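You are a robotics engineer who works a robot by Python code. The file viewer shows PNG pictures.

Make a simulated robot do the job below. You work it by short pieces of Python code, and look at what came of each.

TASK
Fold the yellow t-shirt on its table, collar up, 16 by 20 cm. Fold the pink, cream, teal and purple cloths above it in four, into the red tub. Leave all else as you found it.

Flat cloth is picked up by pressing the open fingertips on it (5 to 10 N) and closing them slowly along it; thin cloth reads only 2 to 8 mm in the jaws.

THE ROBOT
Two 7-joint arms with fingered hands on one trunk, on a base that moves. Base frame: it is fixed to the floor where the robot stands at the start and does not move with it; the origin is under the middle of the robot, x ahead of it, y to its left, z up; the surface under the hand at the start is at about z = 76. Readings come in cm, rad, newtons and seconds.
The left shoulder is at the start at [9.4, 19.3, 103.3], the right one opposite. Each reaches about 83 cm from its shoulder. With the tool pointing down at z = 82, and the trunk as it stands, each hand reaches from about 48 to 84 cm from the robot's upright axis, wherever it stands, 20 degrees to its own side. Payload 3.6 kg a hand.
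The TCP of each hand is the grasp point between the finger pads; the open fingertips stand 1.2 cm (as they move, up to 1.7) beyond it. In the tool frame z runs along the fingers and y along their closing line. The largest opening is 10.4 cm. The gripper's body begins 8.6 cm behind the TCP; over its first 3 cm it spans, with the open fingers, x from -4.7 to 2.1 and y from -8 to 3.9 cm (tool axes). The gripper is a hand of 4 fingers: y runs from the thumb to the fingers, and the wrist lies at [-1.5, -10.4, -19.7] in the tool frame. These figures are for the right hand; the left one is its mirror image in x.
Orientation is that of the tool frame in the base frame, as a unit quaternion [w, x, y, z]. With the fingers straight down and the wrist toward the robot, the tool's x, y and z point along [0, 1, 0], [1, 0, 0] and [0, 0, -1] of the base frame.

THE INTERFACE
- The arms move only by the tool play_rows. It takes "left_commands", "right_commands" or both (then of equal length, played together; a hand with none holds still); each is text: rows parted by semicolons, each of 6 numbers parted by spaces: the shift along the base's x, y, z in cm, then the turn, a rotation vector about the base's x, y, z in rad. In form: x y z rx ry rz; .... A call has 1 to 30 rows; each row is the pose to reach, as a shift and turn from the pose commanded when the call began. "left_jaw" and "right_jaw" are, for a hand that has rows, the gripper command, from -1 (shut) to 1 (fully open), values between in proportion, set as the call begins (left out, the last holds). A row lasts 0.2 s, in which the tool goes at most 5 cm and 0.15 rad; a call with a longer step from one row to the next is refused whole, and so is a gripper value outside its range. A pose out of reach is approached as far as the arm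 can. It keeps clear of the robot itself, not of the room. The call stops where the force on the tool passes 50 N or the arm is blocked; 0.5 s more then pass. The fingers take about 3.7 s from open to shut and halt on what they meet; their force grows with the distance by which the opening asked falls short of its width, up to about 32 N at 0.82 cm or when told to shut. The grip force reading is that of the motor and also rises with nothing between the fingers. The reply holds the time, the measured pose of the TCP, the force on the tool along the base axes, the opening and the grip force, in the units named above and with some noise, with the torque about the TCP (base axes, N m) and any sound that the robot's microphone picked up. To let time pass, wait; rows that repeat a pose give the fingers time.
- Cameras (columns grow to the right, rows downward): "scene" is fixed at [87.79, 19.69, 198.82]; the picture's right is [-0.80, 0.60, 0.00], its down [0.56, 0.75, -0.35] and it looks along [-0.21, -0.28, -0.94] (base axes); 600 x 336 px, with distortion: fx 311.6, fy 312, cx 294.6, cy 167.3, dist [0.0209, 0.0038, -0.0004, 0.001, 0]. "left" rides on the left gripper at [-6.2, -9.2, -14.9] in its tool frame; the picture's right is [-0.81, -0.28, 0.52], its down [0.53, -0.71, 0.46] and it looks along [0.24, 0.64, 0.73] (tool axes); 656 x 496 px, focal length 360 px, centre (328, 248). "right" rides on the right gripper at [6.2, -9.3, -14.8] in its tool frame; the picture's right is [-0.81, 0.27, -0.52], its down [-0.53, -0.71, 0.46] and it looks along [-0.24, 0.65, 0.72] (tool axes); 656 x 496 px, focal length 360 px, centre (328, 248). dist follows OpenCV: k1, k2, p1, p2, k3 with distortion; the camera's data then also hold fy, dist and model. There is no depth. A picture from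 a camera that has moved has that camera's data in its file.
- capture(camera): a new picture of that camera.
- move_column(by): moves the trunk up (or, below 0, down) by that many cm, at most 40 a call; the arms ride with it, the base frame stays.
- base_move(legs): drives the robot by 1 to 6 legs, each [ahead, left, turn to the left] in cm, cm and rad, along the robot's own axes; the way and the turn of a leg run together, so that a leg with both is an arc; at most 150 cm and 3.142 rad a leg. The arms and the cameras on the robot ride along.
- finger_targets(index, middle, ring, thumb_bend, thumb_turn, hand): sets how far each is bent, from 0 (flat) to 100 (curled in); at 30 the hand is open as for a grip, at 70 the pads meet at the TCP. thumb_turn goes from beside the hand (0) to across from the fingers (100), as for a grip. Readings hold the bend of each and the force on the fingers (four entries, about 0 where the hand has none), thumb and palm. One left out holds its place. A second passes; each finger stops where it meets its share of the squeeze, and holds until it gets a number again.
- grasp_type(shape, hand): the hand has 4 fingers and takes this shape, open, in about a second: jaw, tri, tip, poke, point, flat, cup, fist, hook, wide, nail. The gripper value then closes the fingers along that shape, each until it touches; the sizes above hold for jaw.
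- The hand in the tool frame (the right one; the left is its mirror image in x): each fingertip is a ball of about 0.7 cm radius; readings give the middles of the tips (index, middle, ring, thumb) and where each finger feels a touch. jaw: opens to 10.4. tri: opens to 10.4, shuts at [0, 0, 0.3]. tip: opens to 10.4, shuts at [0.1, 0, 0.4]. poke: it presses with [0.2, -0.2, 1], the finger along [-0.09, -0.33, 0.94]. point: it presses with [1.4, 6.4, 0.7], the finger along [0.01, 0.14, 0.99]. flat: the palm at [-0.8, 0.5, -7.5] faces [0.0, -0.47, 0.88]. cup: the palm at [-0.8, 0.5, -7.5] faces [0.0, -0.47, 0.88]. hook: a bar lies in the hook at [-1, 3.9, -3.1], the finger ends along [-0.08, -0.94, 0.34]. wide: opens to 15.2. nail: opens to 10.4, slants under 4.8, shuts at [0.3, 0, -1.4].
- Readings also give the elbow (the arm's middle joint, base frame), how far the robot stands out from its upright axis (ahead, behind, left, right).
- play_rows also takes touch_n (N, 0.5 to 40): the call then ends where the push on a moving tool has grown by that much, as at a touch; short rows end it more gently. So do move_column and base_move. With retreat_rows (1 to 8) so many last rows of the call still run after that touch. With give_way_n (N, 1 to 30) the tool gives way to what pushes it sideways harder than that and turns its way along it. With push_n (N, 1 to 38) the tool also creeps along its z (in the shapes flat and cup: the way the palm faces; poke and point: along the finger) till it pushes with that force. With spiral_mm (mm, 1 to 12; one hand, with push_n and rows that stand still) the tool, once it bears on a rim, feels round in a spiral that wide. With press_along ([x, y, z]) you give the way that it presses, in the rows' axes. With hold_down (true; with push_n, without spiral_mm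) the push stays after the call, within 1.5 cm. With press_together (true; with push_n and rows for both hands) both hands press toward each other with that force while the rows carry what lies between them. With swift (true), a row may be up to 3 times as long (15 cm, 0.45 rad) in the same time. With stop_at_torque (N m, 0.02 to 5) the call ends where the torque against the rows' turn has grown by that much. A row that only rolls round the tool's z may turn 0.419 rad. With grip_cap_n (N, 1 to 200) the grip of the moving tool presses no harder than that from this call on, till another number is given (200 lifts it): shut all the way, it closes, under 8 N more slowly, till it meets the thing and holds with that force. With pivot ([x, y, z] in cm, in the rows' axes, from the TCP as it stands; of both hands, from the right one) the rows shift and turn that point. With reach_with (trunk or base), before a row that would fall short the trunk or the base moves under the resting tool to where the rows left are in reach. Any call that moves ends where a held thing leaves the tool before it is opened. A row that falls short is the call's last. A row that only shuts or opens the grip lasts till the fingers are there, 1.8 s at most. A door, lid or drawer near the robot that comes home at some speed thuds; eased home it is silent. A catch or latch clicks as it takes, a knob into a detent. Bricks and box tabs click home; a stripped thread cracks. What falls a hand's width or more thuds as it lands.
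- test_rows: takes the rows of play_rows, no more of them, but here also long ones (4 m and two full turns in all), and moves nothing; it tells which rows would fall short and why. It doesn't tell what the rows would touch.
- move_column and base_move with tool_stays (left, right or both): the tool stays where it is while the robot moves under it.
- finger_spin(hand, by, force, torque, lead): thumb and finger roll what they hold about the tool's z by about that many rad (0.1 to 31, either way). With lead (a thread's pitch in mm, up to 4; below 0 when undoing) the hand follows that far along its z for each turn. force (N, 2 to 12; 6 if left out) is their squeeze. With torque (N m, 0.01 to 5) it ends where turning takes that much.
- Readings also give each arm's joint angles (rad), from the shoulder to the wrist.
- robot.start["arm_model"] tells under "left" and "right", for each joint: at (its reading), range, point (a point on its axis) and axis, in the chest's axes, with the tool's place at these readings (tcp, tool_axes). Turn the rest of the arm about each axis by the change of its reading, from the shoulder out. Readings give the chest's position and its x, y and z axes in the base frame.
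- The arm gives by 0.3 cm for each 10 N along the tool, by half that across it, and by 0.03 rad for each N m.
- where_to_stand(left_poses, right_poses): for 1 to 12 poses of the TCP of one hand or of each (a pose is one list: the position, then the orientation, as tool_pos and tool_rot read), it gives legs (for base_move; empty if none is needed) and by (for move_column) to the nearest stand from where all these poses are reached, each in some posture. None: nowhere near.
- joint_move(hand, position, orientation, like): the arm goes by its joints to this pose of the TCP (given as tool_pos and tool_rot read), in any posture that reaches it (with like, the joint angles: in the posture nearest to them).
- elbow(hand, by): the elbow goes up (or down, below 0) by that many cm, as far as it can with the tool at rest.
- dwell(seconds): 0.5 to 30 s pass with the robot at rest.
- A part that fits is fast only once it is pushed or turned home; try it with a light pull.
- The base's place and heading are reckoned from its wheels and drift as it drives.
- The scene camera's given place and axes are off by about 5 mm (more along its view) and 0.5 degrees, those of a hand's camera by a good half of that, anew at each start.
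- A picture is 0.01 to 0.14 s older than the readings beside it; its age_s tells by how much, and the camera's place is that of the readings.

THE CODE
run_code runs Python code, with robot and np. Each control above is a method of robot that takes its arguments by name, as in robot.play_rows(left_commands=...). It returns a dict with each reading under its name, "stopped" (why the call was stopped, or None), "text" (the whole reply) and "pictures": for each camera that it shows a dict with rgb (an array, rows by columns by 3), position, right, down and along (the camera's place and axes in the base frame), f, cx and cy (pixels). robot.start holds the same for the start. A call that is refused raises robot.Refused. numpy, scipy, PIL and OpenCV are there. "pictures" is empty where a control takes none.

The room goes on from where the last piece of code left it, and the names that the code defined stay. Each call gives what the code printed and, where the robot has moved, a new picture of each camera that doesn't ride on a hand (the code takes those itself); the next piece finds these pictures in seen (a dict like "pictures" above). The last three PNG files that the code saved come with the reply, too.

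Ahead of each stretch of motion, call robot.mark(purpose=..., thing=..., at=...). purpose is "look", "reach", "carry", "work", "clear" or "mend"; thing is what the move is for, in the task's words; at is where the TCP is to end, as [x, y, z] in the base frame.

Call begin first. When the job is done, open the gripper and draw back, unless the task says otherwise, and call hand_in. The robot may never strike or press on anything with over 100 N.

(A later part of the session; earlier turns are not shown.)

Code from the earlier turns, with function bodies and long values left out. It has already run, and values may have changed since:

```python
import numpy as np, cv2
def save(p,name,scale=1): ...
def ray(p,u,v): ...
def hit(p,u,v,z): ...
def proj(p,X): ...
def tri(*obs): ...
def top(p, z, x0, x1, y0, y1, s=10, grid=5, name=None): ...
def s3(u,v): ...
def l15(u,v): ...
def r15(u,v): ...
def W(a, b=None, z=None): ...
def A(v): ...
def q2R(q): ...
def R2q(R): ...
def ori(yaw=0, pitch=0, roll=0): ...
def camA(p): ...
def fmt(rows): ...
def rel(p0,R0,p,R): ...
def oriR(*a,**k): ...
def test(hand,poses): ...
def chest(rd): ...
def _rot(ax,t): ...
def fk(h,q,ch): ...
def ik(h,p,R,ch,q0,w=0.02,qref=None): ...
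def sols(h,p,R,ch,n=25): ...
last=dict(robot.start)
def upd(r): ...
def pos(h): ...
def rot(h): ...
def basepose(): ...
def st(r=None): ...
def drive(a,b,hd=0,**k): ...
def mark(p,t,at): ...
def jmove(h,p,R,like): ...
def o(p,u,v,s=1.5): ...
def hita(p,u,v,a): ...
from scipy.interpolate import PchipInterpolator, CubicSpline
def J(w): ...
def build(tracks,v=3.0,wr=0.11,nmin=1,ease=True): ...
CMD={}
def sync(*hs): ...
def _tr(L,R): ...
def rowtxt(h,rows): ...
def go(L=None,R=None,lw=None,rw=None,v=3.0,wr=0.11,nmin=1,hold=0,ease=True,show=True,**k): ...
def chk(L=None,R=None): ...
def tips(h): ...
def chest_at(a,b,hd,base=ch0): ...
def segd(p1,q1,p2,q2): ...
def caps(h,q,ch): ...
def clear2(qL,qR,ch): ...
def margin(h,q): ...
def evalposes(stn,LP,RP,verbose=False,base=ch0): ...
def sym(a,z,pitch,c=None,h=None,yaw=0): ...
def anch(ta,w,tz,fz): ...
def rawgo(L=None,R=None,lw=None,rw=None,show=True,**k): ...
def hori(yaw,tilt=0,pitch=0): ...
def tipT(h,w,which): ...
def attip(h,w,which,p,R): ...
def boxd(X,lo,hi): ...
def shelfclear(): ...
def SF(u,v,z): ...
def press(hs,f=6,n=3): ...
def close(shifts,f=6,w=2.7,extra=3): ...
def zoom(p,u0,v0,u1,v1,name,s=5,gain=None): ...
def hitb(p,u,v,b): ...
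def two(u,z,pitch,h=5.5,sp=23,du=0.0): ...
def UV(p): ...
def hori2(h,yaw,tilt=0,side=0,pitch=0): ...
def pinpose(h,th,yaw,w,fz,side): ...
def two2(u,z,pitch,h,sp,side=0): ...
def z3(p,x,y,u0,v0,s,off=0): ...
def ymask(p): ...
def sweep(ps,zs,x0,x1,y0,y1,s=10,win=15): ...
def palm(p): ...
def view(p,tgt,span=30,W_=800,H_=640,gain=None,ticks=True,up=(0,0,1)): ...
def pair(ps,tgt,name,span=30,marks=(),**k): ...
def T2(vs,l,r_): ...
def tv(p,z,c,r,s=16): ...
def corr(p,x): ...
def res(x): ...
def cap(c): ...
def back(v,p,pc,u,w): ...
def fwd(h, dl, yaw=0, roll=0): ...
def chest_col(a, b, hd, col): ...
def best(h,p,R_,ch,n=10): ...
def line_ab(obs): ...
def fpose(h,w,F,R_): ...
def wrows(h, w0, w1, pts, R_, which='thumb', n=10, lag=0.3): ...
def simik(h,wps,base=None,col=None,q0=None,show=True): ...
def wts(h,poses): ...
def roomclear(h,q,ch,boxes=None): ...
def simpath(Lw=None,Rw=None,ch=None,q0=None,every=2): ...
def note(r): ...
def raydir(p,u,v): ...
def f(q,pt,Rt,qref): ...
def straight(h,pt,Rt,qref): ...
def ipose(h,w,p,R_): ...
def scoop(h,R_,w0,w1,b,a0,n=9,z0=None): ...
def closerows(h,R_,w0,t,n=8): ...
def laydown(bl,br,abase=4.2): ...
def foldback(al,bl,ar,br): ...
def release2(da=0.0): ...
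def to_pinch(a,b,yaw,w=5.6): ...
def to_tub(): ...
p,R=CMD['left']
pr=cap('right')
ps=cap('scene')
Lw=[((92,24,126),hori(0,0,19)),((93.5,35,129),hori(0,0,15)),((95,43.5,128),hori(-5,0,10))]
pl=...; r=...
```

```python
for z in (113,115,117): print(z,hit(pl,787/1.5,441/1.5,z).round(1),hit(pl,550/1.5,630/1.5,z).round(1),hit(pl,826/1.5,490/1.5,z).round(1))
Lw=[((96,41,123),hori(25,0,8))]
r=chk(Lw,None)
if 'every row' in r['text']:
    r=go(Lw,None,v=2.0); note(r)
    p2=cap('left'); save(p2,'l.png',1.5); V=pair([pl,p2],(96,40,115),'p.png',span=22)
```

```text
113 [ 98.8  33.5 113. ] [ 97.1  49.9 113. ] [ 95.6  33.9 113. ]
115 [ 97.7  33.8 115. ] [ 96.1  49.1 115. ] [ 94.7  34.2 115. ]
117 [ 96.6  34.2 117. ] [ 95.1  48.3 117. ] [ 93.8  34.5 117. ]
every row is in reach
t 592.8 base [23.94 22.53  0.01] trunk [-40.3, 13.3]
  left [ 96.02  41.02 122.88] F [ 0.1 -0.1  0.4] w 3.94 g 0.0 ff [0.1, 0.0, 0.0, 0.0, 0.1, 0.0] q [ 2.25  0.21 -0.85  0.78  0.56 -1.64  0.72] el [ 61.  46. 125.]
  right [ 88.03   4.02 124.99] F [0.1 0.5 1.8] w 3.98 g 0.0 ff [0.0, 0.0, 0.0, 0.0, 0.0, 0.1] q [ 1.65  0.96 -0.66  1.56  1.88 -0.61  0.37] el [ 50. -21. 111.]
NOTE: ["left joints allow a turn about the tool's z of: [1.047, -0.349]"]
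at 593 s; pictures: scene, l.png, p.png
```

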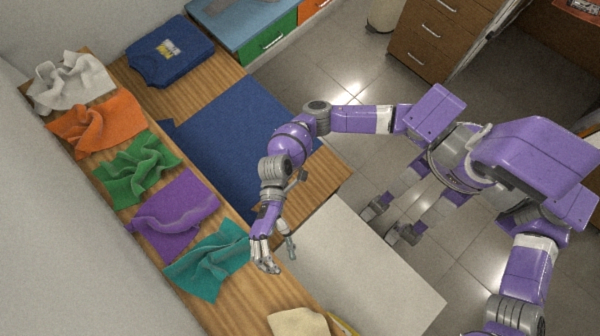

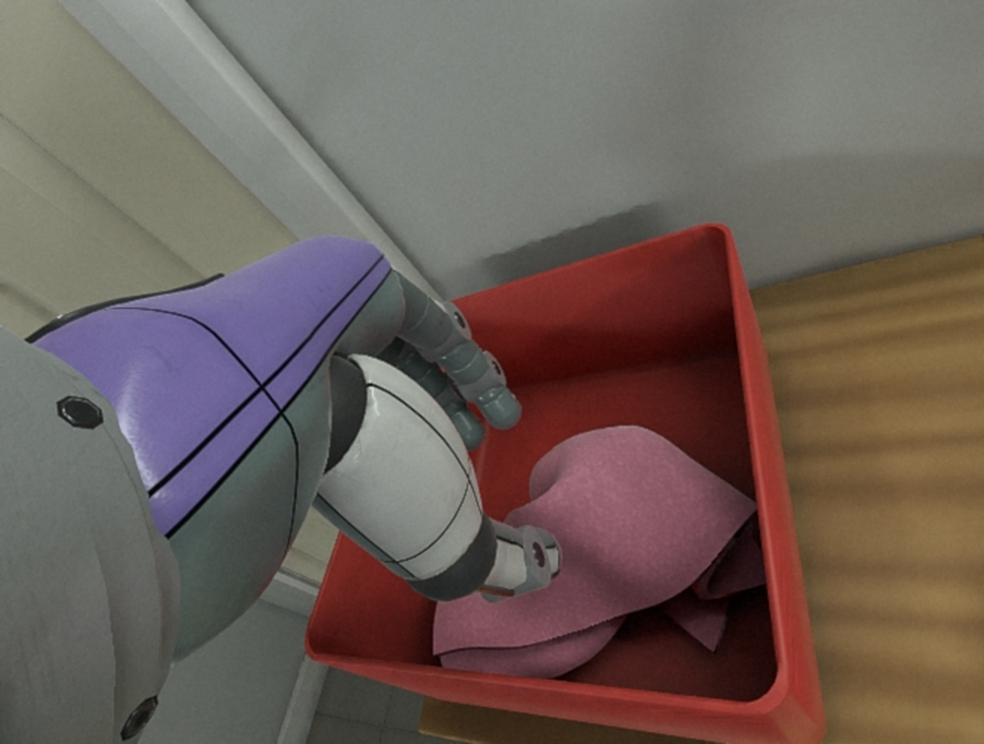

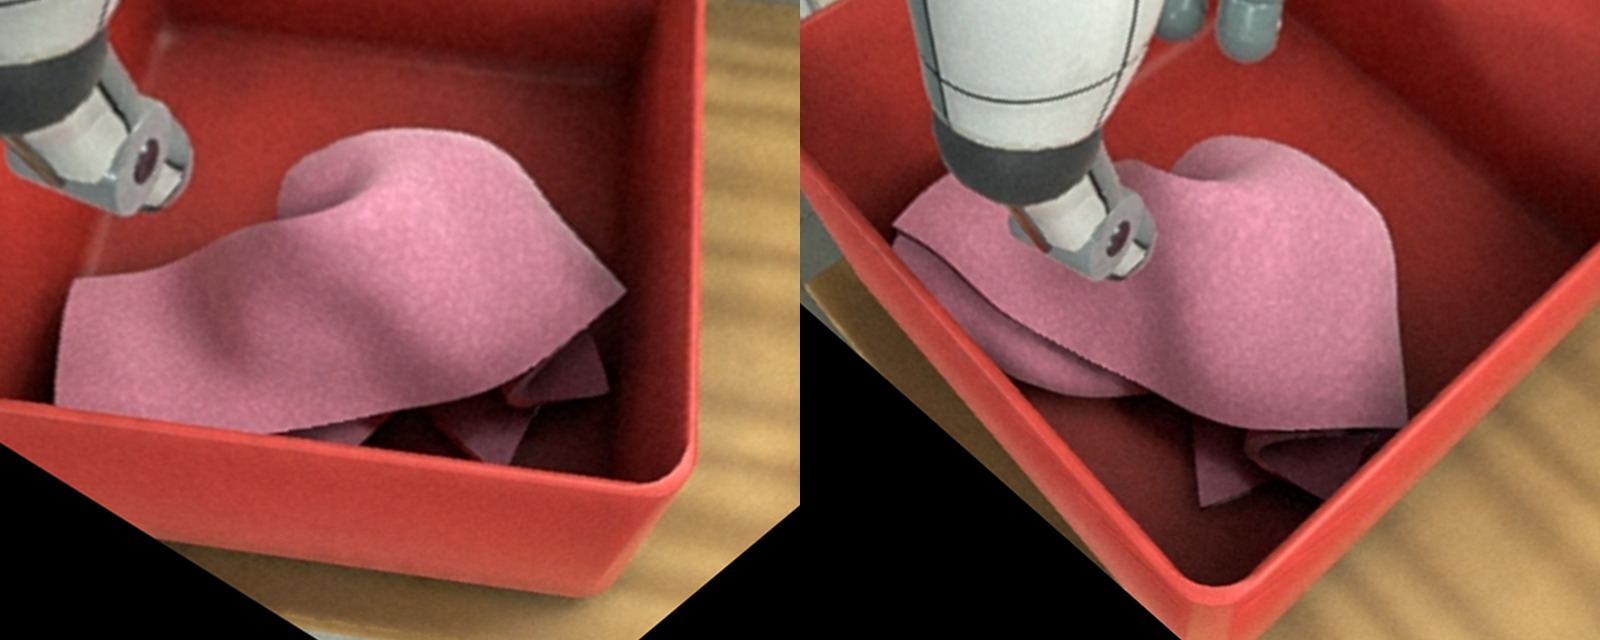

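```python
print('right tip',T2(V,(627,290),(1407,428)))
print('dimple',T2(V,(372,180),(1225,178)))
print('low corner',T2(V,(507,480),(1200,506)))
print('fold',T2(V,(505,398),(1247,443)))
for z in (113,114,115,116,117): print(z,hit(V[1],893-800,228,z).round(1),hit(V[1],1130-800,378,z).round(1), proj(V[0],hit(V[1],893-800,228,z)).round(0),proj(V[0],hit(V[1],1130-800,378,z)).round(0))
```

```text
right tip (array([ 97.5,  34. , 115.6]), [0.05, 0.05])
dimple (array([ 97.7,  40.9, 119. ]), [0.03, 0.03])
low corner (array([ 92.8,  36.6, 112.6]), [0.15, 0.15])
fold (array([ 94.9,  36.9, 113.4]), [0.08, 0.08])
113 [ 91.8  49.8 113. ] [ 93.9  40.8 113. ] [ 33. 444.] [364. 414.]
114 [ 91.6  49.  114. ] [ 93.7  40.4 114. ] [ 47. 439.] [375. 410.]
115 [ 91.5  48.3 115. ] [ 93.5  40.  115. ] [ 63. 435.] [388. 405.]
116 [ 91.3  47.5 116. ] [ 93.2  39.6 116. ] [ 79. 430.] [401. 401.]
117 [ 91.2  46.7 117. ] [ 93.   39.2 117. ] [ 97. 424.] [415. 396.]
at 593 s; pictures: none, as the robot has not moved
```

```python
RL=hori(12,0,8)
mark('mend','pink cloth',(98,39.6,116.2))
Lw=[((97.8,39.8,120.5),hori(15,0,8)),((98,39.6,116.2),RL)]
r=chk(Lw,None)
if 'every row' in r['text']:
    r=go(Lw,None,lw=5.8,v=1.3); note(r); print(tips('left').round(1))
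    p3=cap('left'); save(p3,'l.png',1.5)
```

```text
every row is in reach
t 594.9 base [23.94 22.53  0.01] trunk [-40.3, 13.3]
  left [ 98.04  39.65 116.06] F [0.  0.4 0.1] w 5.78 g 0.0 ff [0.0, 0.1, 0.1, 0.0, 0.0, 0.1] q [ 2.09  0.27 -0.86  0.89  0.64 -1.48  0.59] el [ 62.  48. 120.]
  right [ 88.03   4.02 124.98] F [0.2 0.8 1.8] w 3.98 g 0.1 ff [0.0, 0.0, 0.0, 0.0, 0.1, 0.0] q [ 1.65  0.96 -0.66  1.56  1.88 -0.61  0.37] el [ 50. -21. 111.]
NOTE: ["left joints allow a turn about the tool's z of: [0.873, -0.698]"]
[[101.8  39.8 116.1]
 [101.3  41.5 116.1]
 [101.1  43.1 116.5]
 [ 94.5  38.8 115.3]]
at 595 s; pictures: scene, l.png
```

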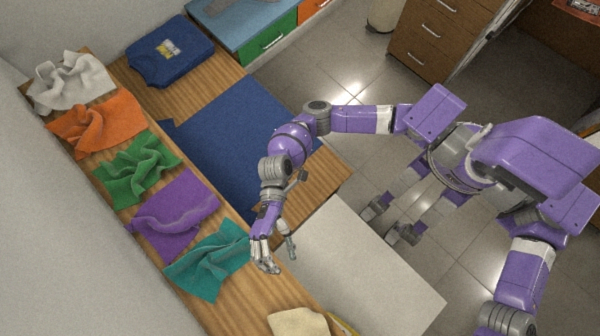

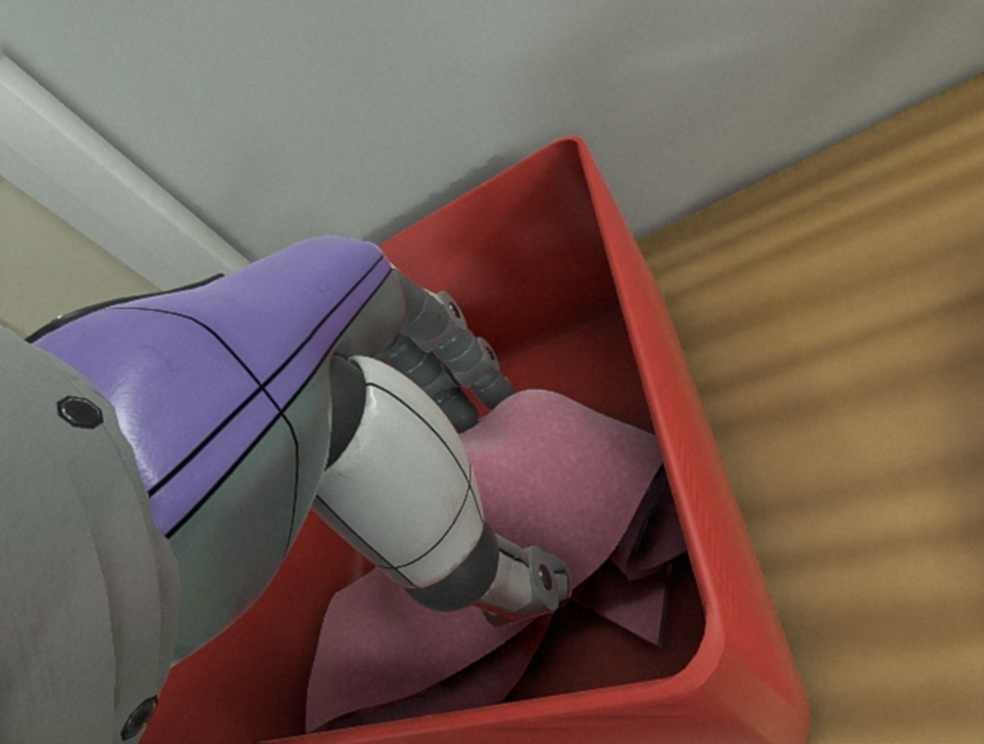

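```python
p,R=CMD['left']
rows=[(p+np.array([0,0,-0.9*min(1,(i+1)/4)]),R) for i in range(13)]
r=rawgo(rows,None,lw=0,grip_cap_n=11); print(last['left_fingertips'])
p4=cap('left'); save(p4,'l0.png',1.5)
r=go([((98,40.3,122),hori(10,0,14))],None,v=2.0); print(last['left_fingertips'])
p5=cap('left'); save(p5,'l.png',1.5)
```

```text
t 597.9 base [23.94 22.53  0.01] trunk [-40.3, 13.3]
  left [ 98.02  39.62 115.22] F [0.2 0.4 0.6] w 0.0 g 10.9 ff [0.0, 0.0, 0.1, 0.0, 0.0, 0.0] q [ 2.07  0.28 -0.86  0.92  0.64 -1.48  0.6 ] el [ 62.  48. 119.]
  right [ 88.02   4.01 124.98] F [0.1 0.9 1.6] w 3.98 g 0.1 ff [0.1, 0.0, 0.0, 0.0, 0.1, 0.1] q [ 1.65  0.96 -0.66  1.56  1.88 -0.61  0.37] el [ 50. -21. 111.]
[[-0.43, 0.45, 0.51], [1.22, 0.51, 0.44], [2.84, 0.05, 0.05], [0.03, -1.72, 0.39]]
t 599.6 base [23.94 22.53  0.01] trunk [-40.3, 13.3]
  left [ 98.05  40.32 121.87] F [ 0.6  0.9 -0.2] w 0.0 g 10.9 ff [0.0, 0.1, 0.1, 0.0, 0.0, 0.0] q [ 2.16  0.29 -0.82  0.91  0.63 -1.47  0.54] el [ 61.  49. 122.]
  right [ 88.03   4.01 124.98] F [-0.   0.8  1.4] w 3.98 g 0.0 ff [0.1, 0.0, 0.0, 0.0, 0.1, 0.0] q [ 1.65  0.96 -0.66  1.56  1.88 -0.61  0.37] el [ 50. -21. 111.]
[[-0.77, 0.49, 0.55], [1.21, 0.48, 0.51], [2.84, 0.05, 0.05], [0.0, -1.61, 0.57]]
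at 600 s; pictures: scene, l0.png, l.png
```

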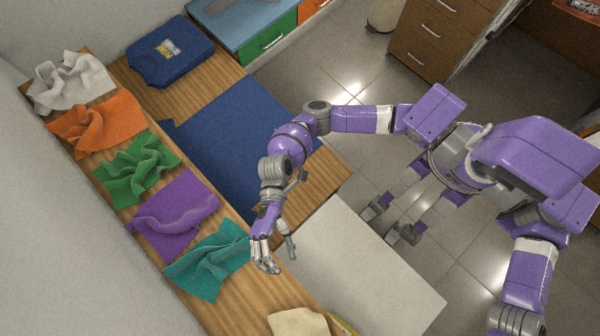

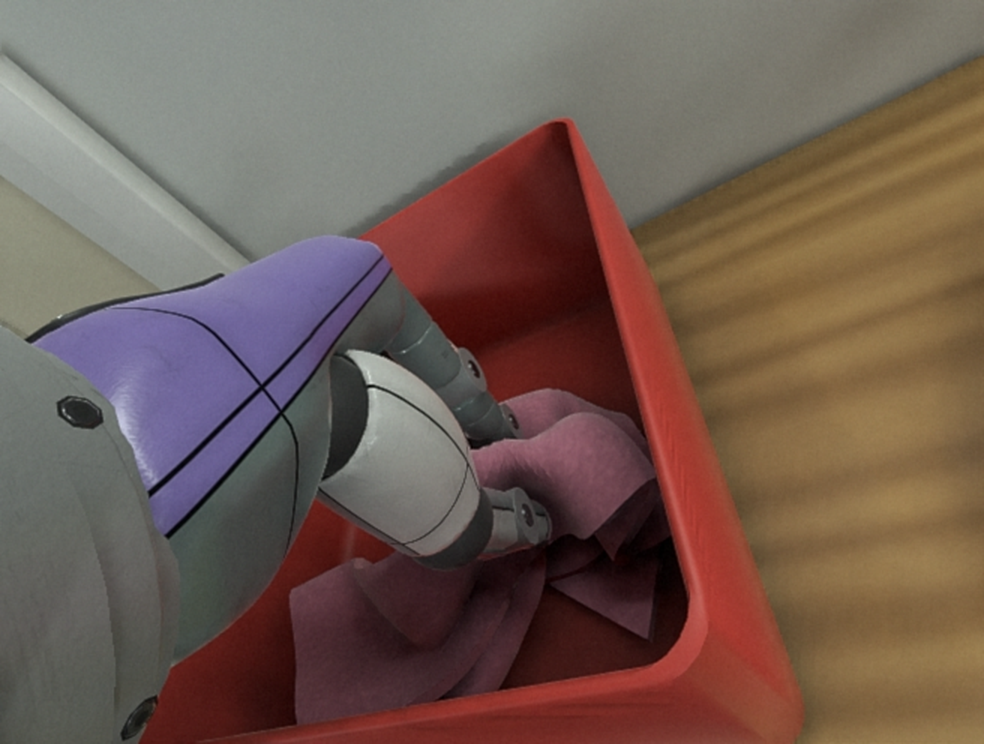

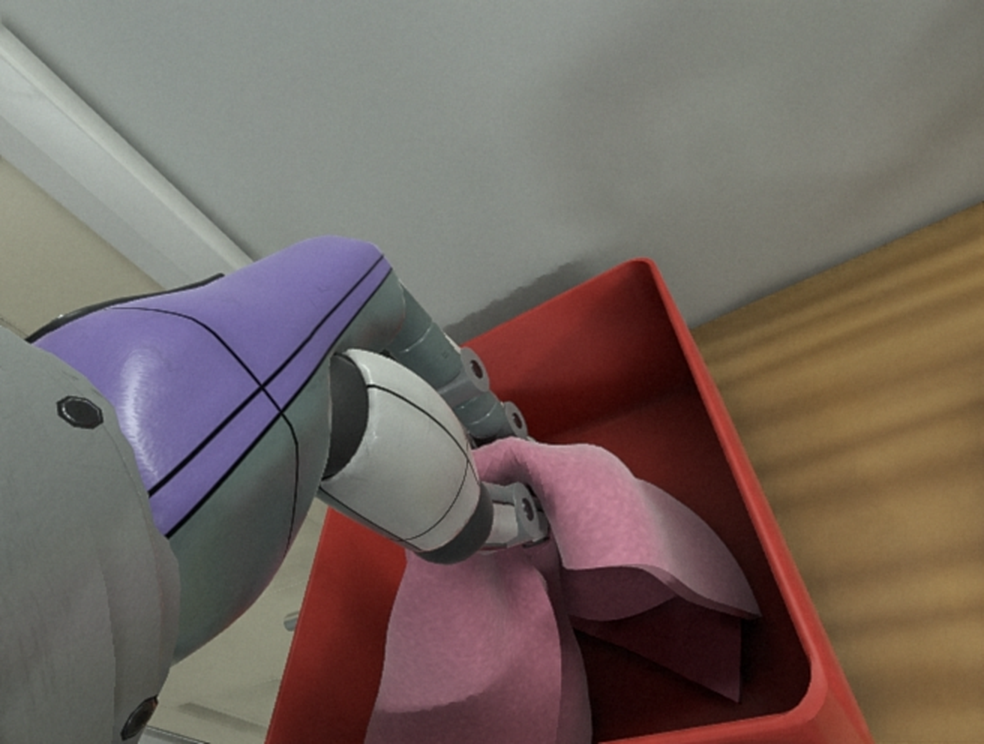

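```python
mark('mend','pink cloth',(90,22,146))
Lw=[((98.5,41.5,132),hori(6,0,28)),((97,41.5,143),hori(0,0,46)),((95,37,148),hori(-4,0,54)),((92,29,148),hori(-10,0,55)),((90,22,146),hori(-15,0,52))]
r=chk(Lw,None)
if 'every row' in r['text']:
    r=go(Lw,None,v=3.0); note(r); print(last['left_fingertips'])
    pl=cap('left'); save(pl,'l.png',1.5); pr=cap('right'); save(pr,'r.png',1.5); ps=cap('scene'); zoom(ps,200,200,420,336,'z.png',s=4)
```

```text
every row is in reach
t 604.0 base [23.94 22.53  0.01] trunk [-40.3, 13.3]
  left [ 90.02  21.98 145.91] F [ 0.5 -0.1  0.5] w 0.0 g 10.6 ff [0.0, 0.0, 0.0, 0.1, 0.0, 0.0] q [ 2.42  0.14 -0.88  1.21  0.51 -1.28  0.5 ] el [ 60.  44. 130.]
  right [ 88.03   4.   124.97] F [-0.1  0.6  1.8] w 3.98 g 0.0 ff [0.0, 0.0, 0.1, 0.0, 0.0, 0.0] q [ 1.65  0.96 -0.66  1.56  1.88 -0.61  0.37] el [ 50. -21. 111.]
NOTE: ["left joints allow a turn about the tool's z of: [1.047, -1.222]"]
[[-0.7, 0.73, 0.45], [1.22, 0.48, 0.75], [2.84, 0.05, 0.05], [-0.23, -1.43, 0.39]]
at 605 s; pictures: scene, l.png, r.png, z.png
```

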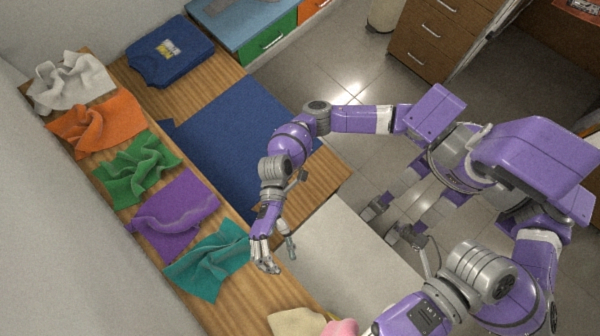

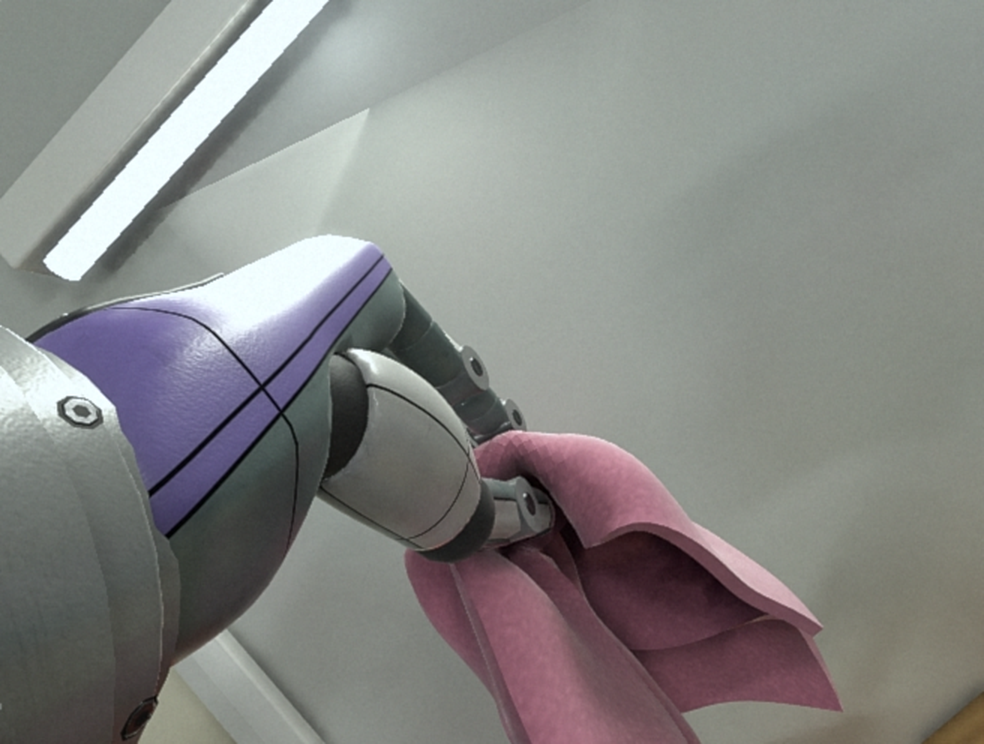

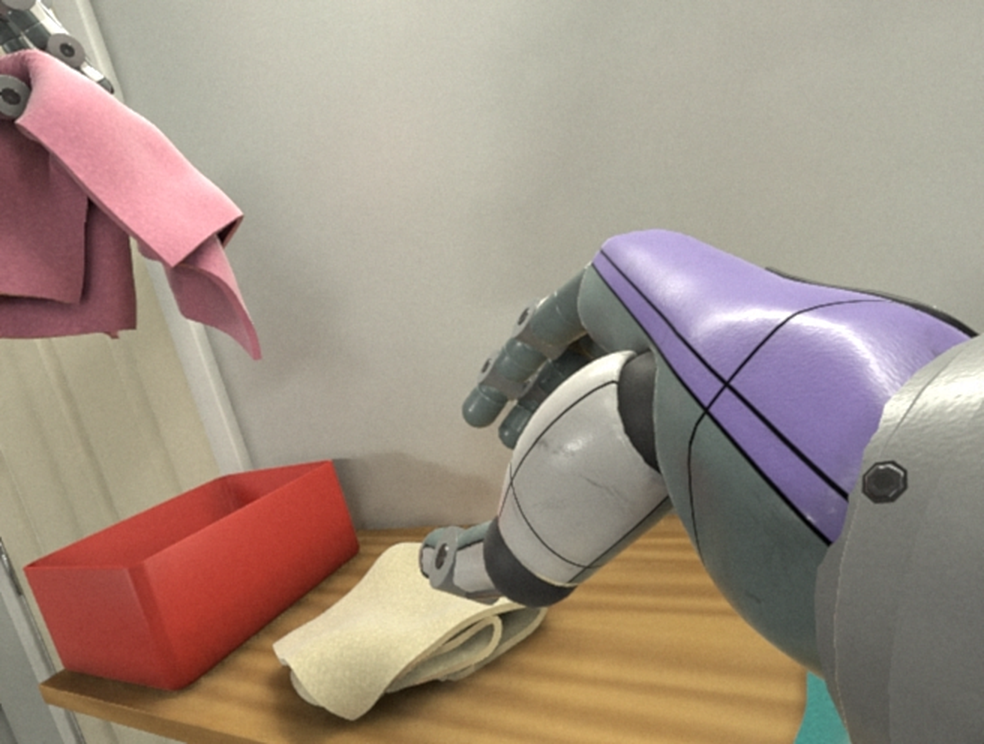

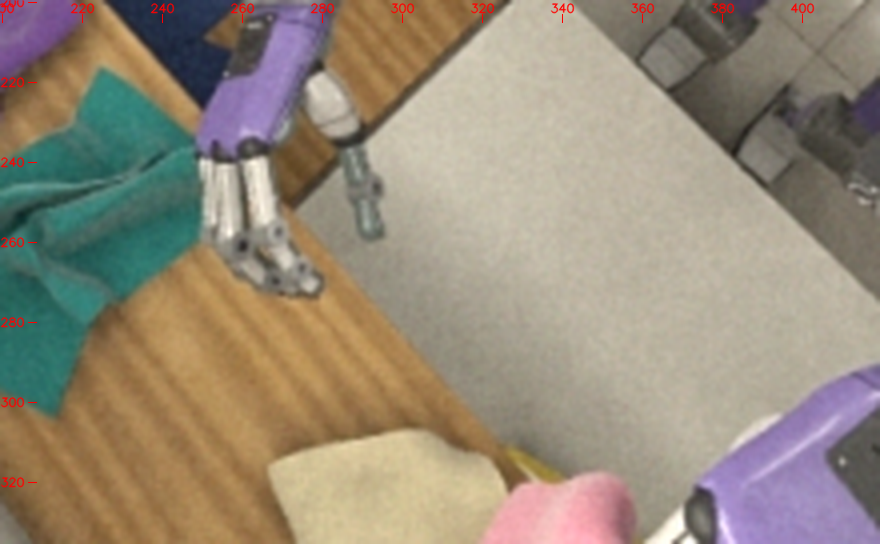

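```python
print(tri((pl,842/1.5,709/1.5),(pr,258/1.5,358/1.5)))
print(tri((pl,822/1.5,628/1.5),(pr,243/1.5,215/1.5)))
C=tri((pl,842/1.5,709/1.5),(pr,258/1.5,358/1.5))[0]
V=pair([pl,pr],C+[0,1,2],'p.png',span=14)
```

```text
(array([ 93.1,  19.4, 131. ]), [0.14, 0.14])
(array([ 91.2,  16.8, 136.5]), [1.98, 1.98])
at 605 s; pictures: p.png
```

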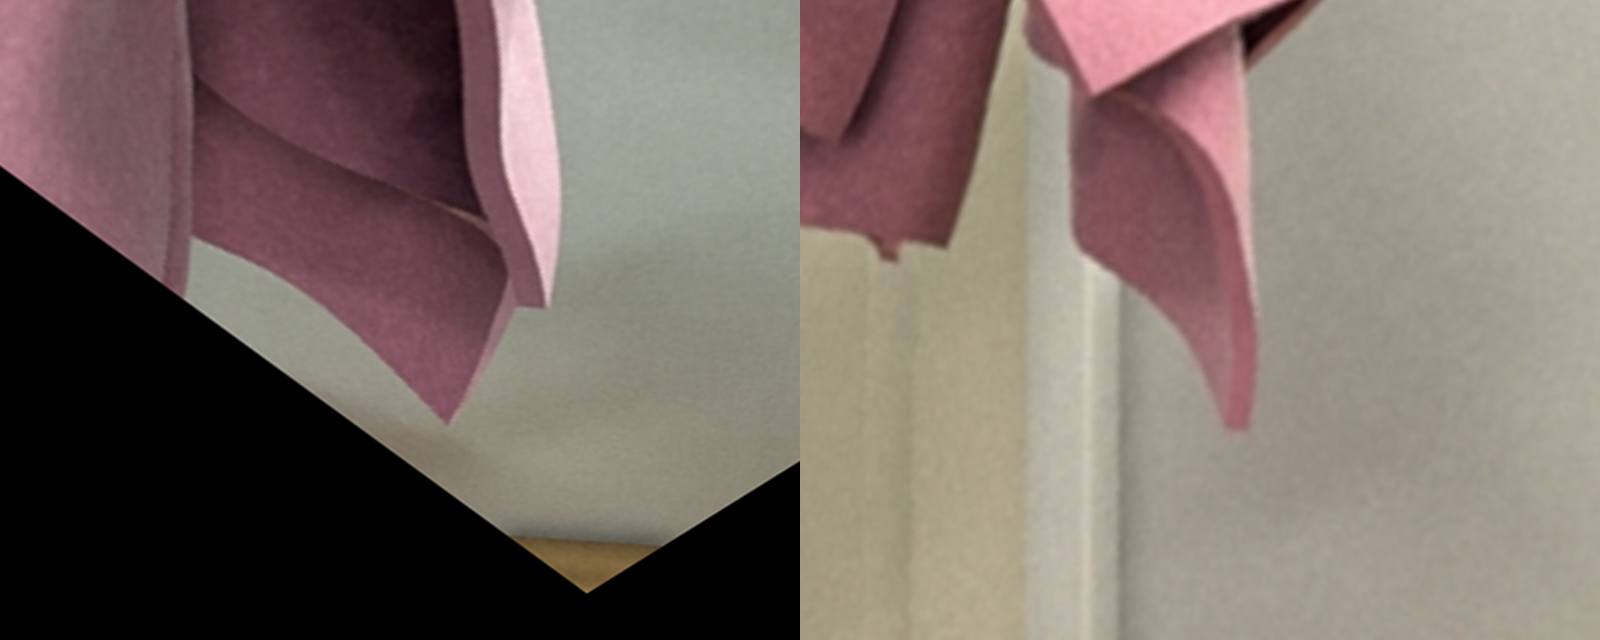

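```python
def curvetri(V,lp,rp,n=30):
    # match polyline points of the left view to the right view's polyline by least ray distance
    rp=np.array(rp,float); d=np.r_[0,np.cumsum(np.linalg.norm(np.diff(rp,axis=0),axis=1))]
    P=PchipInterpolator(d/d[-1],rp)(np.linspace(0,1,200)); out=[]
    for l in lp:
        c=[T2(V,l,tuple(x)) for x in P]; e=[x[1][0] for x in c]; i=int(np.argmin(e)); out.append(c[i][0]); print(l,P[i].round(0),c[i])
    return np.array(out)
print(T2(V,(447,424),(1235,430)))
e1=curvetri(V,[(400,373),(340,316),(280,274),(200,240)],[(1226,430),(1212,380),(1190,335),(1150,295),(1082,250),(1072,225),(1072,120)])
e2=curvetri(V,[(475,365),(500,305),(505,262)],[(1232,430),(1236,380),(1234,320),(1222,240),(1200,170),(1170,125),(1120,98)])
```

```text
(array([ 93. ,  19.5, 131. ]), [0.12, 0.12])
(400, 373) [1220.  404.] (array([ 93.6,  20.4, 131.5]), [0.0, 0.0])
(340, 316) [1204.  360.] (array([ 94.1,  21.6, 132.4]), [0.0, 0.0])
(280, 274) [1194.  342.] (array([ 94.8,  22.8, 132.8]), [0.0, 0.0])
(200, 240) [1208.  369.] (array([ 96.6,  24.7, 132.4]), [0.0, 0.0])
(475, 365) [1236.  355.] (array([ 92.8,  19.1, 132.3]), [0.0, 0.0])
(500, 305) [1225.  257.] (array([ 92.3,  18.7, 133.9]), [0.0, 0.0])
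(505, 262) [1208.  191.] (array([ 91.9,  18.6, 135. ]), [0.0, 0.0])
at 605 s; pictures: none, as the robot has not moved
```

```python
G=np.array((93.25,20.2,133.1))
for dl,yaw,roll in ((-10,66,88),(-10,75,85),(0,72,82),(-20,70,85)):
    Rg=fwd('right',dl,yaw,roll); z=A(Rg.apply([0,0,1]))
    Rw=[(G-z*10+[0,0,-2],fwd('right',dl+10,yaw,roll-10)),(G-z*6,Rg),(G-z*0.3,Rg)]
    print(dl,yaw,roll); simpath(None,Rw,every=4); chk(None,Rw)
```

```text
-10 66 88
right [ 88.   5. 125.] [ 1.65  0.97 -0.68  1.59  1.84 -0.56  0.46] 0.0 0.0 (10.9, 'shelf', 3)
right [ 89.  10. 129.] [ 1.58  0.8  -0.59  1.77  0.97 -0.56  1.61] 0.0 0.0 (12.4, 'shelf', 2)
right [ 92.  18. 133.] [ 1.64  0.42 -0.52  1.65  0.61 -0.72  1.97] 0.0 0.0 (14.3, 'shelf', 2)
right [ 93.  20. 133.] [ 1.66  0.37 -0.54  1.6   0.57 -0.71  1.97] 0.0 0.0 (14.3, 'shelf', 1)
every row is in reach
-10 75 85
right [ 88.   5. 125.] [ 1.66  0.95 -0.67  1.56  1.87 -0.59  0.42] 0.0 0.0 (11.0, 'shelf', 3)
right [ 91.  10. 129.] [ 1.75  0.85 -0.83  1.57  1.6  -0.36  1.09] 0.0 0.0 (11.9, 'shelf', 2)
right [ 93.  18. 133.] [ 1.76  0.56 -0.73  1.52  1.01 -0.45  1.77] 0.0 0.0 (13.1, 'shelf', 1)
right [ 93.  20. 133.] [ 1.77  0.51 -0.73  1.49  0.96 -0.46  1.79] 0.0 0.0 (12.9, 'shelf', 1)
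every row is in reach
0 72 82
right [ 88.   5. 126.] [ 1.69  0.95 -0.69  1.56  1.83 -0.59  0.47] 0.0 0.0 (11.6, 'shelf', 3)
right [ 91.  12. 132.] [ 1.85  0.79 -0.81  1.58  1.29 -0.56  1.39] 0.0 0.0 (15.9, 'shelf', 2)
right [ 93.  20. 133.] [ 1.86  0.54 -0.79  1.5   0.95 -0.59  1.74] 0.0 0.0 (15.5, 'shelf', 1)
every row is in reach
-20 70 85
right [ 88.   4. 125.] [ 1.63  0.96 -0.66  1.57  1.87 -0.57  0.41] 0.0 0.0 (10.7, 'shelf', 3)
right [ 89.   9. 127.] [ 1.54  0.85 -0.67  1.69  1.34 -0.26  1.22] 0.0 0.0 (9.2, 'shelf', 2)
right [ 92.  16. 132.] [ 1.45  0.35 -0.34  1.65  0.74 -0.52  1.74] 0.0 0.0 (10.9, 'shelf', 2)
right [ 93.  20. 133.] [ 1.52  0.23 -0.36  1.56  0.63 -0.53  1.76] 0.0 0.0 (10.8, 'shelf', 1)
every row is in reach
at 605 s; pictures: scene
```

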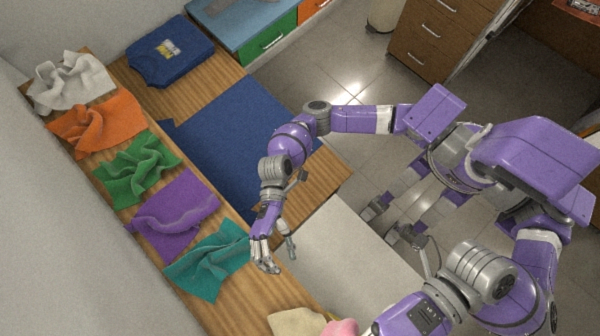

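```python
Rg=fwd('right',-8,70,84); z=A(Rg.apply([0,0,1]))
mark('mend','pink cloth',G)
Rw=[(G-z*10+[0,0,-2.5],fwd('right',3,70,75)),(G-z*5,Rg)]
r=go(None,Rw,v=2.5,rw=4.0); note(r)
pl=cap('left'); pr=cap('right'); V=pair([pl,pr],G,'p.png',span=14,marks=[G]); print(tips('right').round(1))
```

```text
t 607.4 base [23.94 22.53  0.01] trunk [-40.3, 13.3]
  left [ 90.05  22.02 145.88] F [ 0.3 -0.   0.7] w 0.0 g 11.1 ff [0.0, 0.0, 0.0, 0.1, 0.0, 0.0] q [ 2.41  0.14 -0.88  1.21  0.51 -1.28  0.5 ] el [ 60.  44. 130.]
  right [ 91.58  15.55 132.35] F [0.4 1.2 2.5] w 3.98 g 0.1 ff [0.0, 0.0, 0.1, 0.0, 0.0, 0.1] q [ 1.71  0.63 -0.69  1.64  0.84 -0.53  1.92] el [ 57. -14. 110.]
NOTE: ["right joints allow a turn about the tool's z of: [1.92, -1.92]"]
[[ 94.2  14.9 133.3]
 [ 94.4  15.  131.6]
 [ 94.6  14.9 129.9]
 [ 89.1  16.8 132.1]]
at 607 s; pictures: scene, p.png
```

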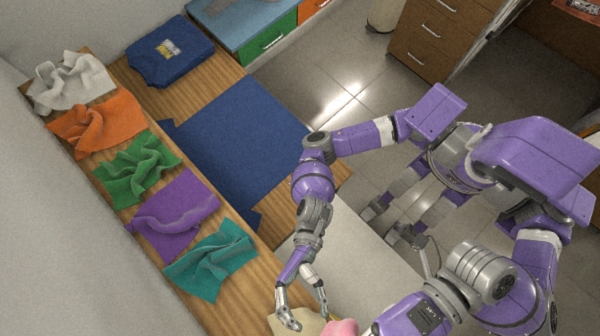

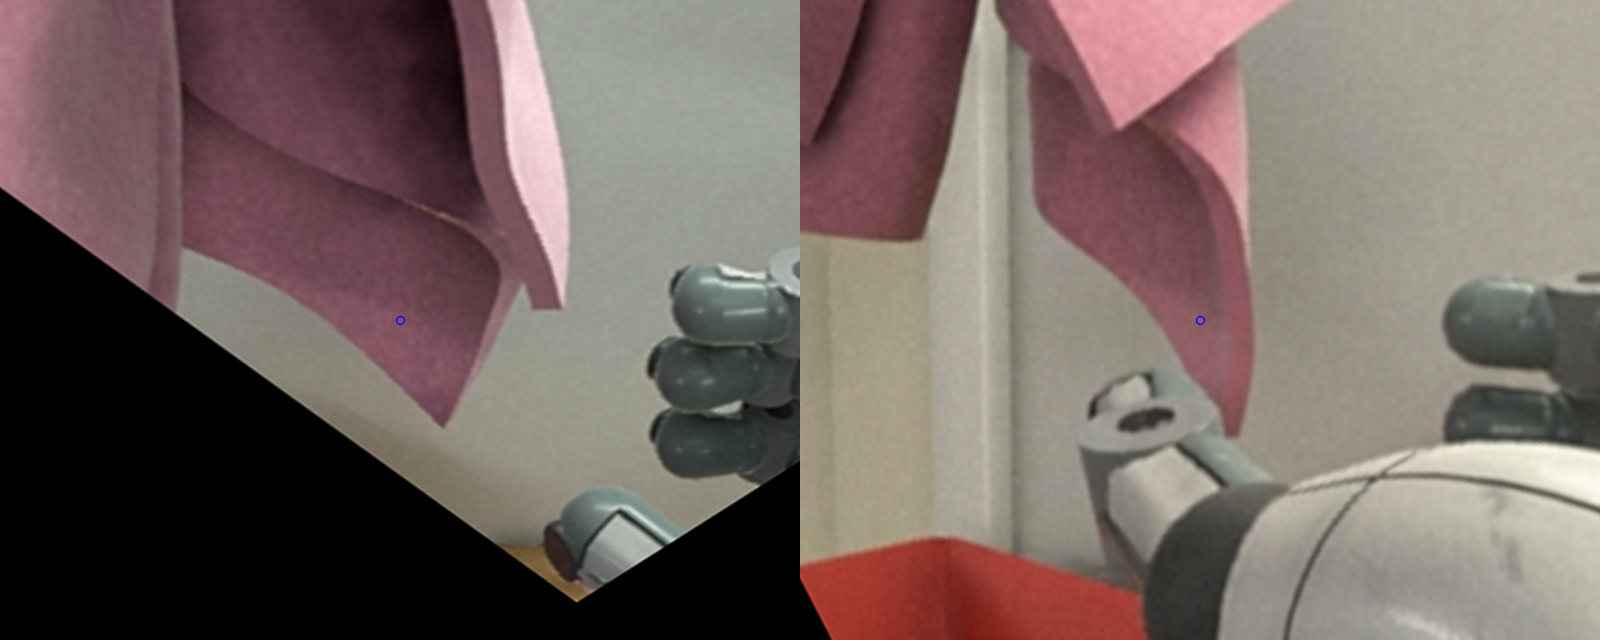

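```python
print(T2(V,(546,308),(1114,131)))
Gp=G-z*0.1+[0,0,0.1]
r=go(None,[(Gp,Rg)],v=1.6,rw=2.4,show=False)
r=rawgo(None,[(Gp,Rg)]*7,rw=0,grip_cap_n=8); print(last['right_fingertips'])
pl=cap('left'); pr=cap('right'); V=pair([pl,pr],G,'p.png',span=14,marks=[G])
```

```text
(array([ 89.1,  17.8, 136.1]), [0.07, 0.07])
t 612.1 base [23.94 22.53  0.01] trunk [-40.3, 13.3]
  left [ 90.04  22.01 145.89] F [0. 0. 1.] w 0.0 g 11.2 ff [0.0, 0.0, 0.0, 0.1, 0.0, 0.0] q [ 2.41  0.14 -0.88  1.21  0.51 -1.28  0.5 ] el [ 60.  44. 130.]
  right [ 93.24  20.11 133.17] F [0.2 1.1 2.3] w 0.0 g 8.1 ff [0.0, 0.0, 0.0, 0.0, 0.0, 0.1] q [ 1.75  0.48 -0.7   1.55  0.73 -0.56  1.93] el [ 59.  -9. 110.]
[[0.73, 0.36, 0.52], [-1.07, 0.19, 0.49], [-2.89, -0.06, 0.06], [-0.02, -1.14, 0.4]]
at 612 s; pictures: scene, p.png
```

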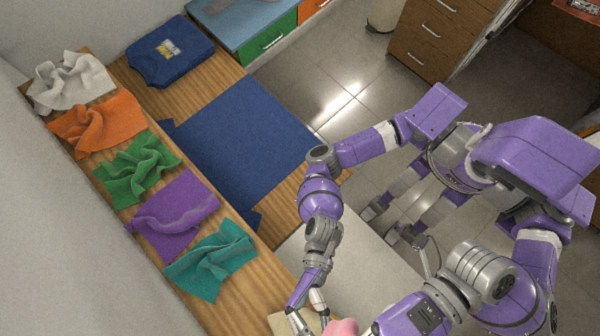

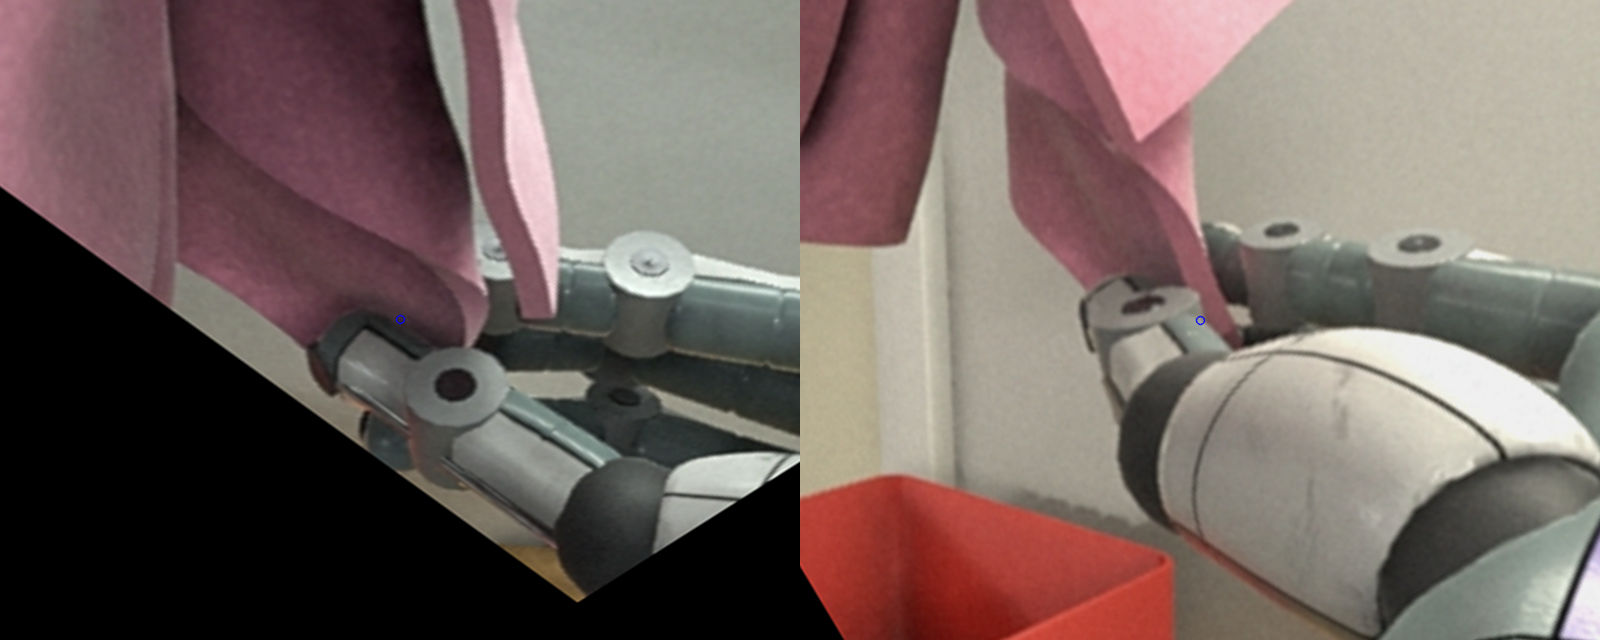

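```python
mark('carry','pink cloth',(60,15,133))
r=drive(-9.5,17.5,0); note(r); sync(); st(r)
pL=CMD['left'][0]; pR=CMD['right'][0]
Lw=[((60,20,137),hori(-17,0,54)),((64,22,127),hori(-20,0,55)),((66,22.5,118),hori(-24,0,55))]
Rw=[((62.5,13.5,127.5),fwd('right',8,58,62)),((65,11.5,122.5),fwd('right',22,46,40)),((66,10.5,120),fwd('right',34,36,22))]
r=chk(Lw,Rw); simpath(Lw,Rw,every=2)
rows=build(_tr(Lw,Rw),3,0.11); print([round(float(np.linalg.norm(a[0]-b[0])),1) for a,b in zip(rows['left'],rows['right'])])
```

```text
t 614.7 base [-8.67 17.24 -0.  ] trunk [-40.3, 13.3]
  left [ 57.14  16.36 145.92] F [-0.2 -0.3  0.4] w 0.0 g 10.9 ff [0.1, 0.0, 0.1, 0.1, 0.1, 0.0] q [ 2.41  0.14 -0.88  1.21  0.51 -1.28  0.5 ] el [ 27.  39. 130.]
  right [ 60.31  14.43 133.21] F [0.3 1.1 2.5] w 0.0 g 7.7 ff [0.0, 0.0, 0.1, 0.1, 0.0, 0.0] q [ 1.75  0.48 -0.7   1.55  0.73 -0.56  1.93] el [ 26. -15. 110.]
every row is in reach
left [ 57.  17. 145.] [ 2.39  0.16 -0.88  1.24  0.51 -1.28  0.5 ] 0.0 0.0 (42.1, 'tub', 3)
left [ 58.  18. 142.] [ 2.3   0.24 -0.89  1.37  0.48 -1.25  0.53] 0.0 0.0 (38.8, 'tub', 3)
left [ 60.  20. 138.] [ 2.19  0.31 -0.91  1.47  0.43 -1.19  0.56] 0.0 0.0 (35.0, 'tub', 3)
left [ 62.  21. 133.] [ 2.08  0.37 -0.93  1.52  0.38 -1.1   0.57] 0.0 0.0 (30.9, 'tub', 3)
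left [ 64.  22. 128.] [ 1.97  0.41 -0.96  1.54  0.31 -0.99  0.59] 0.0 0.0 (27.0, 'tub', 3)
left [ 65.  22. 122.] [ 1.86  0.44 -0.99  1.54  0.24 -0.87  0.6 ] 0.0 0.0 (23.9, 'shelf', 3)
left [ 66.  22. 118.] [ 1.8   0.45 -1.01  1.53  0.18 -0.8   0.61] 0.0 0.0 (21.8, 'shelf', 3)
right [ 60.  14. 133.] [ 1.75  0.48 -0.71  1.55  0.7  -0.56  1.92] 0.0 0.0 (31.5, 'wood', 1)
right [ 61.  14. 130.] [ 1.74  0.5  -0.75  1.56  0.58 -0.55  1.84] 0.0 0.0 (30.0, 'shelf', 3)
right [ 62.  14. 128.] [ 1.72  0.52 -0.79  1.56  0.43 -0.53  1.76] 0.0 0.0 (27.9, 'shelf', 3)
right [ 64.  13. 125.] [ 1.74  0.55 -0.88  1.53  0.37 -0.49  1.64] 0.0 0.0 (25.7, 'shelf', 3)
right [ 65.  12. 123.] [ 1.77  0.58 -0.96  1.5   0.31 -0.46  1.53] 0.0 0.0 (23.7, 'shelf', 3)
right [ 66.  11. 121.] [ 1.88  0.62 -1.12  1.47  0.38 -0.45  1.37] 0.0 0.0 (22.4, 'shelf', 3)
right [ 66.  10. 120.] [ 1.95  0.63 -1.22  1.46  0.43 -0.46  1.27] 0.0 0.0 (21.9, 'shelf', 3)
[13.1, 12.9, 12.6, 12.3, 12.0, 11.7, 11.5, 11.5, 11.5, 11.5, 11.4, 11.6, 11.9, 12.2]
at 615 s; pictures: scene
```

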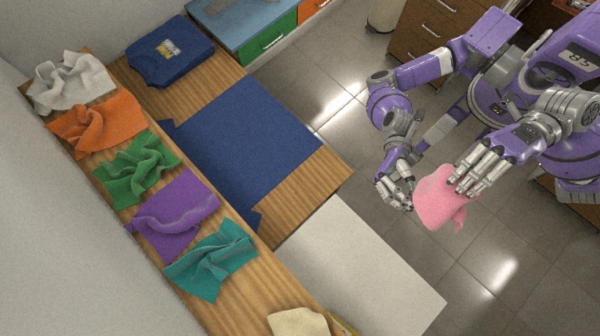

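```python
mark('mend','pink cloth',(66,11,128))
Lw=[((60,19.5,139),hori(-17,0,54)),((64,22,131),hori(-20,0,54)),((66,23,124),hori(-24,0,50))]
Rw=[((62.5,13.5,131),fwd('right',8,58,62)),((65,11.5,129),fwd('right',22,46,40)),((66,11,128),fwd('right',34,36,22))]
r=chk(Lw,Rw)
rows=build(_tr(Lw,Rw),3,0.11); print([round(float(np.linalg.norm(a[0]-b[0])),1) for a,b in zip(rows['left'],rows['right'])])
if 'every row' in r['text']:
    r=go(Lw,Rw,v=3); note(r); print(last['right_fingertips'])
    pl=cap('left'); save(pl,'l.png',1.5); pr=cap('right'); save(pr,'r.png',1.5)
```

```text
every row is in reach
[13.0, 12.5, 11.8, 11.2, 10.6, 10.2, 10.0, 10.1, 10.4, 10.8, 11.2, 11.7, 12.3, 12.6]
t 618.7 base [-8.7  17.24 -0.  ] trunk [-40.3, 13.3]
  left [ 66.01  22.98 123.96] F [-0.8 -1.5  2.1] w 0.0 g 11.8 ff [0.1, 0.0, 0.0, 0.0, 0.1, 0.0] q [ 1.96  0.41 -0.96  1.43  0.45 -0.91  0.44] el [ 28.  47. 115.]
  right [ 66.13  11.03 127.95] F [0.6 2.6 1.1] w 0.0 g 7.8 ff [0.0, 0.0, 0.0, 0.0, 0.0, 0.0] q [ 2.15  0.59 -1.26  1.36  0.7  -0.51  1.11] el [ 26. -17. 120.]
NOTE: ["left joints allow a turn about the tool's z of: [1.396, -1.92]", "right joints allow a turn about the tool's z of: [1.92, -0.175]"]
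[[0.73, 0.36, 0.52], [-1.07, 0.1, 0.53], [-2.89, -0.06, 0.06], [-0.02, -1.14, 0.4]]
at 620 s; pictures: scene, l.png, r.png
```

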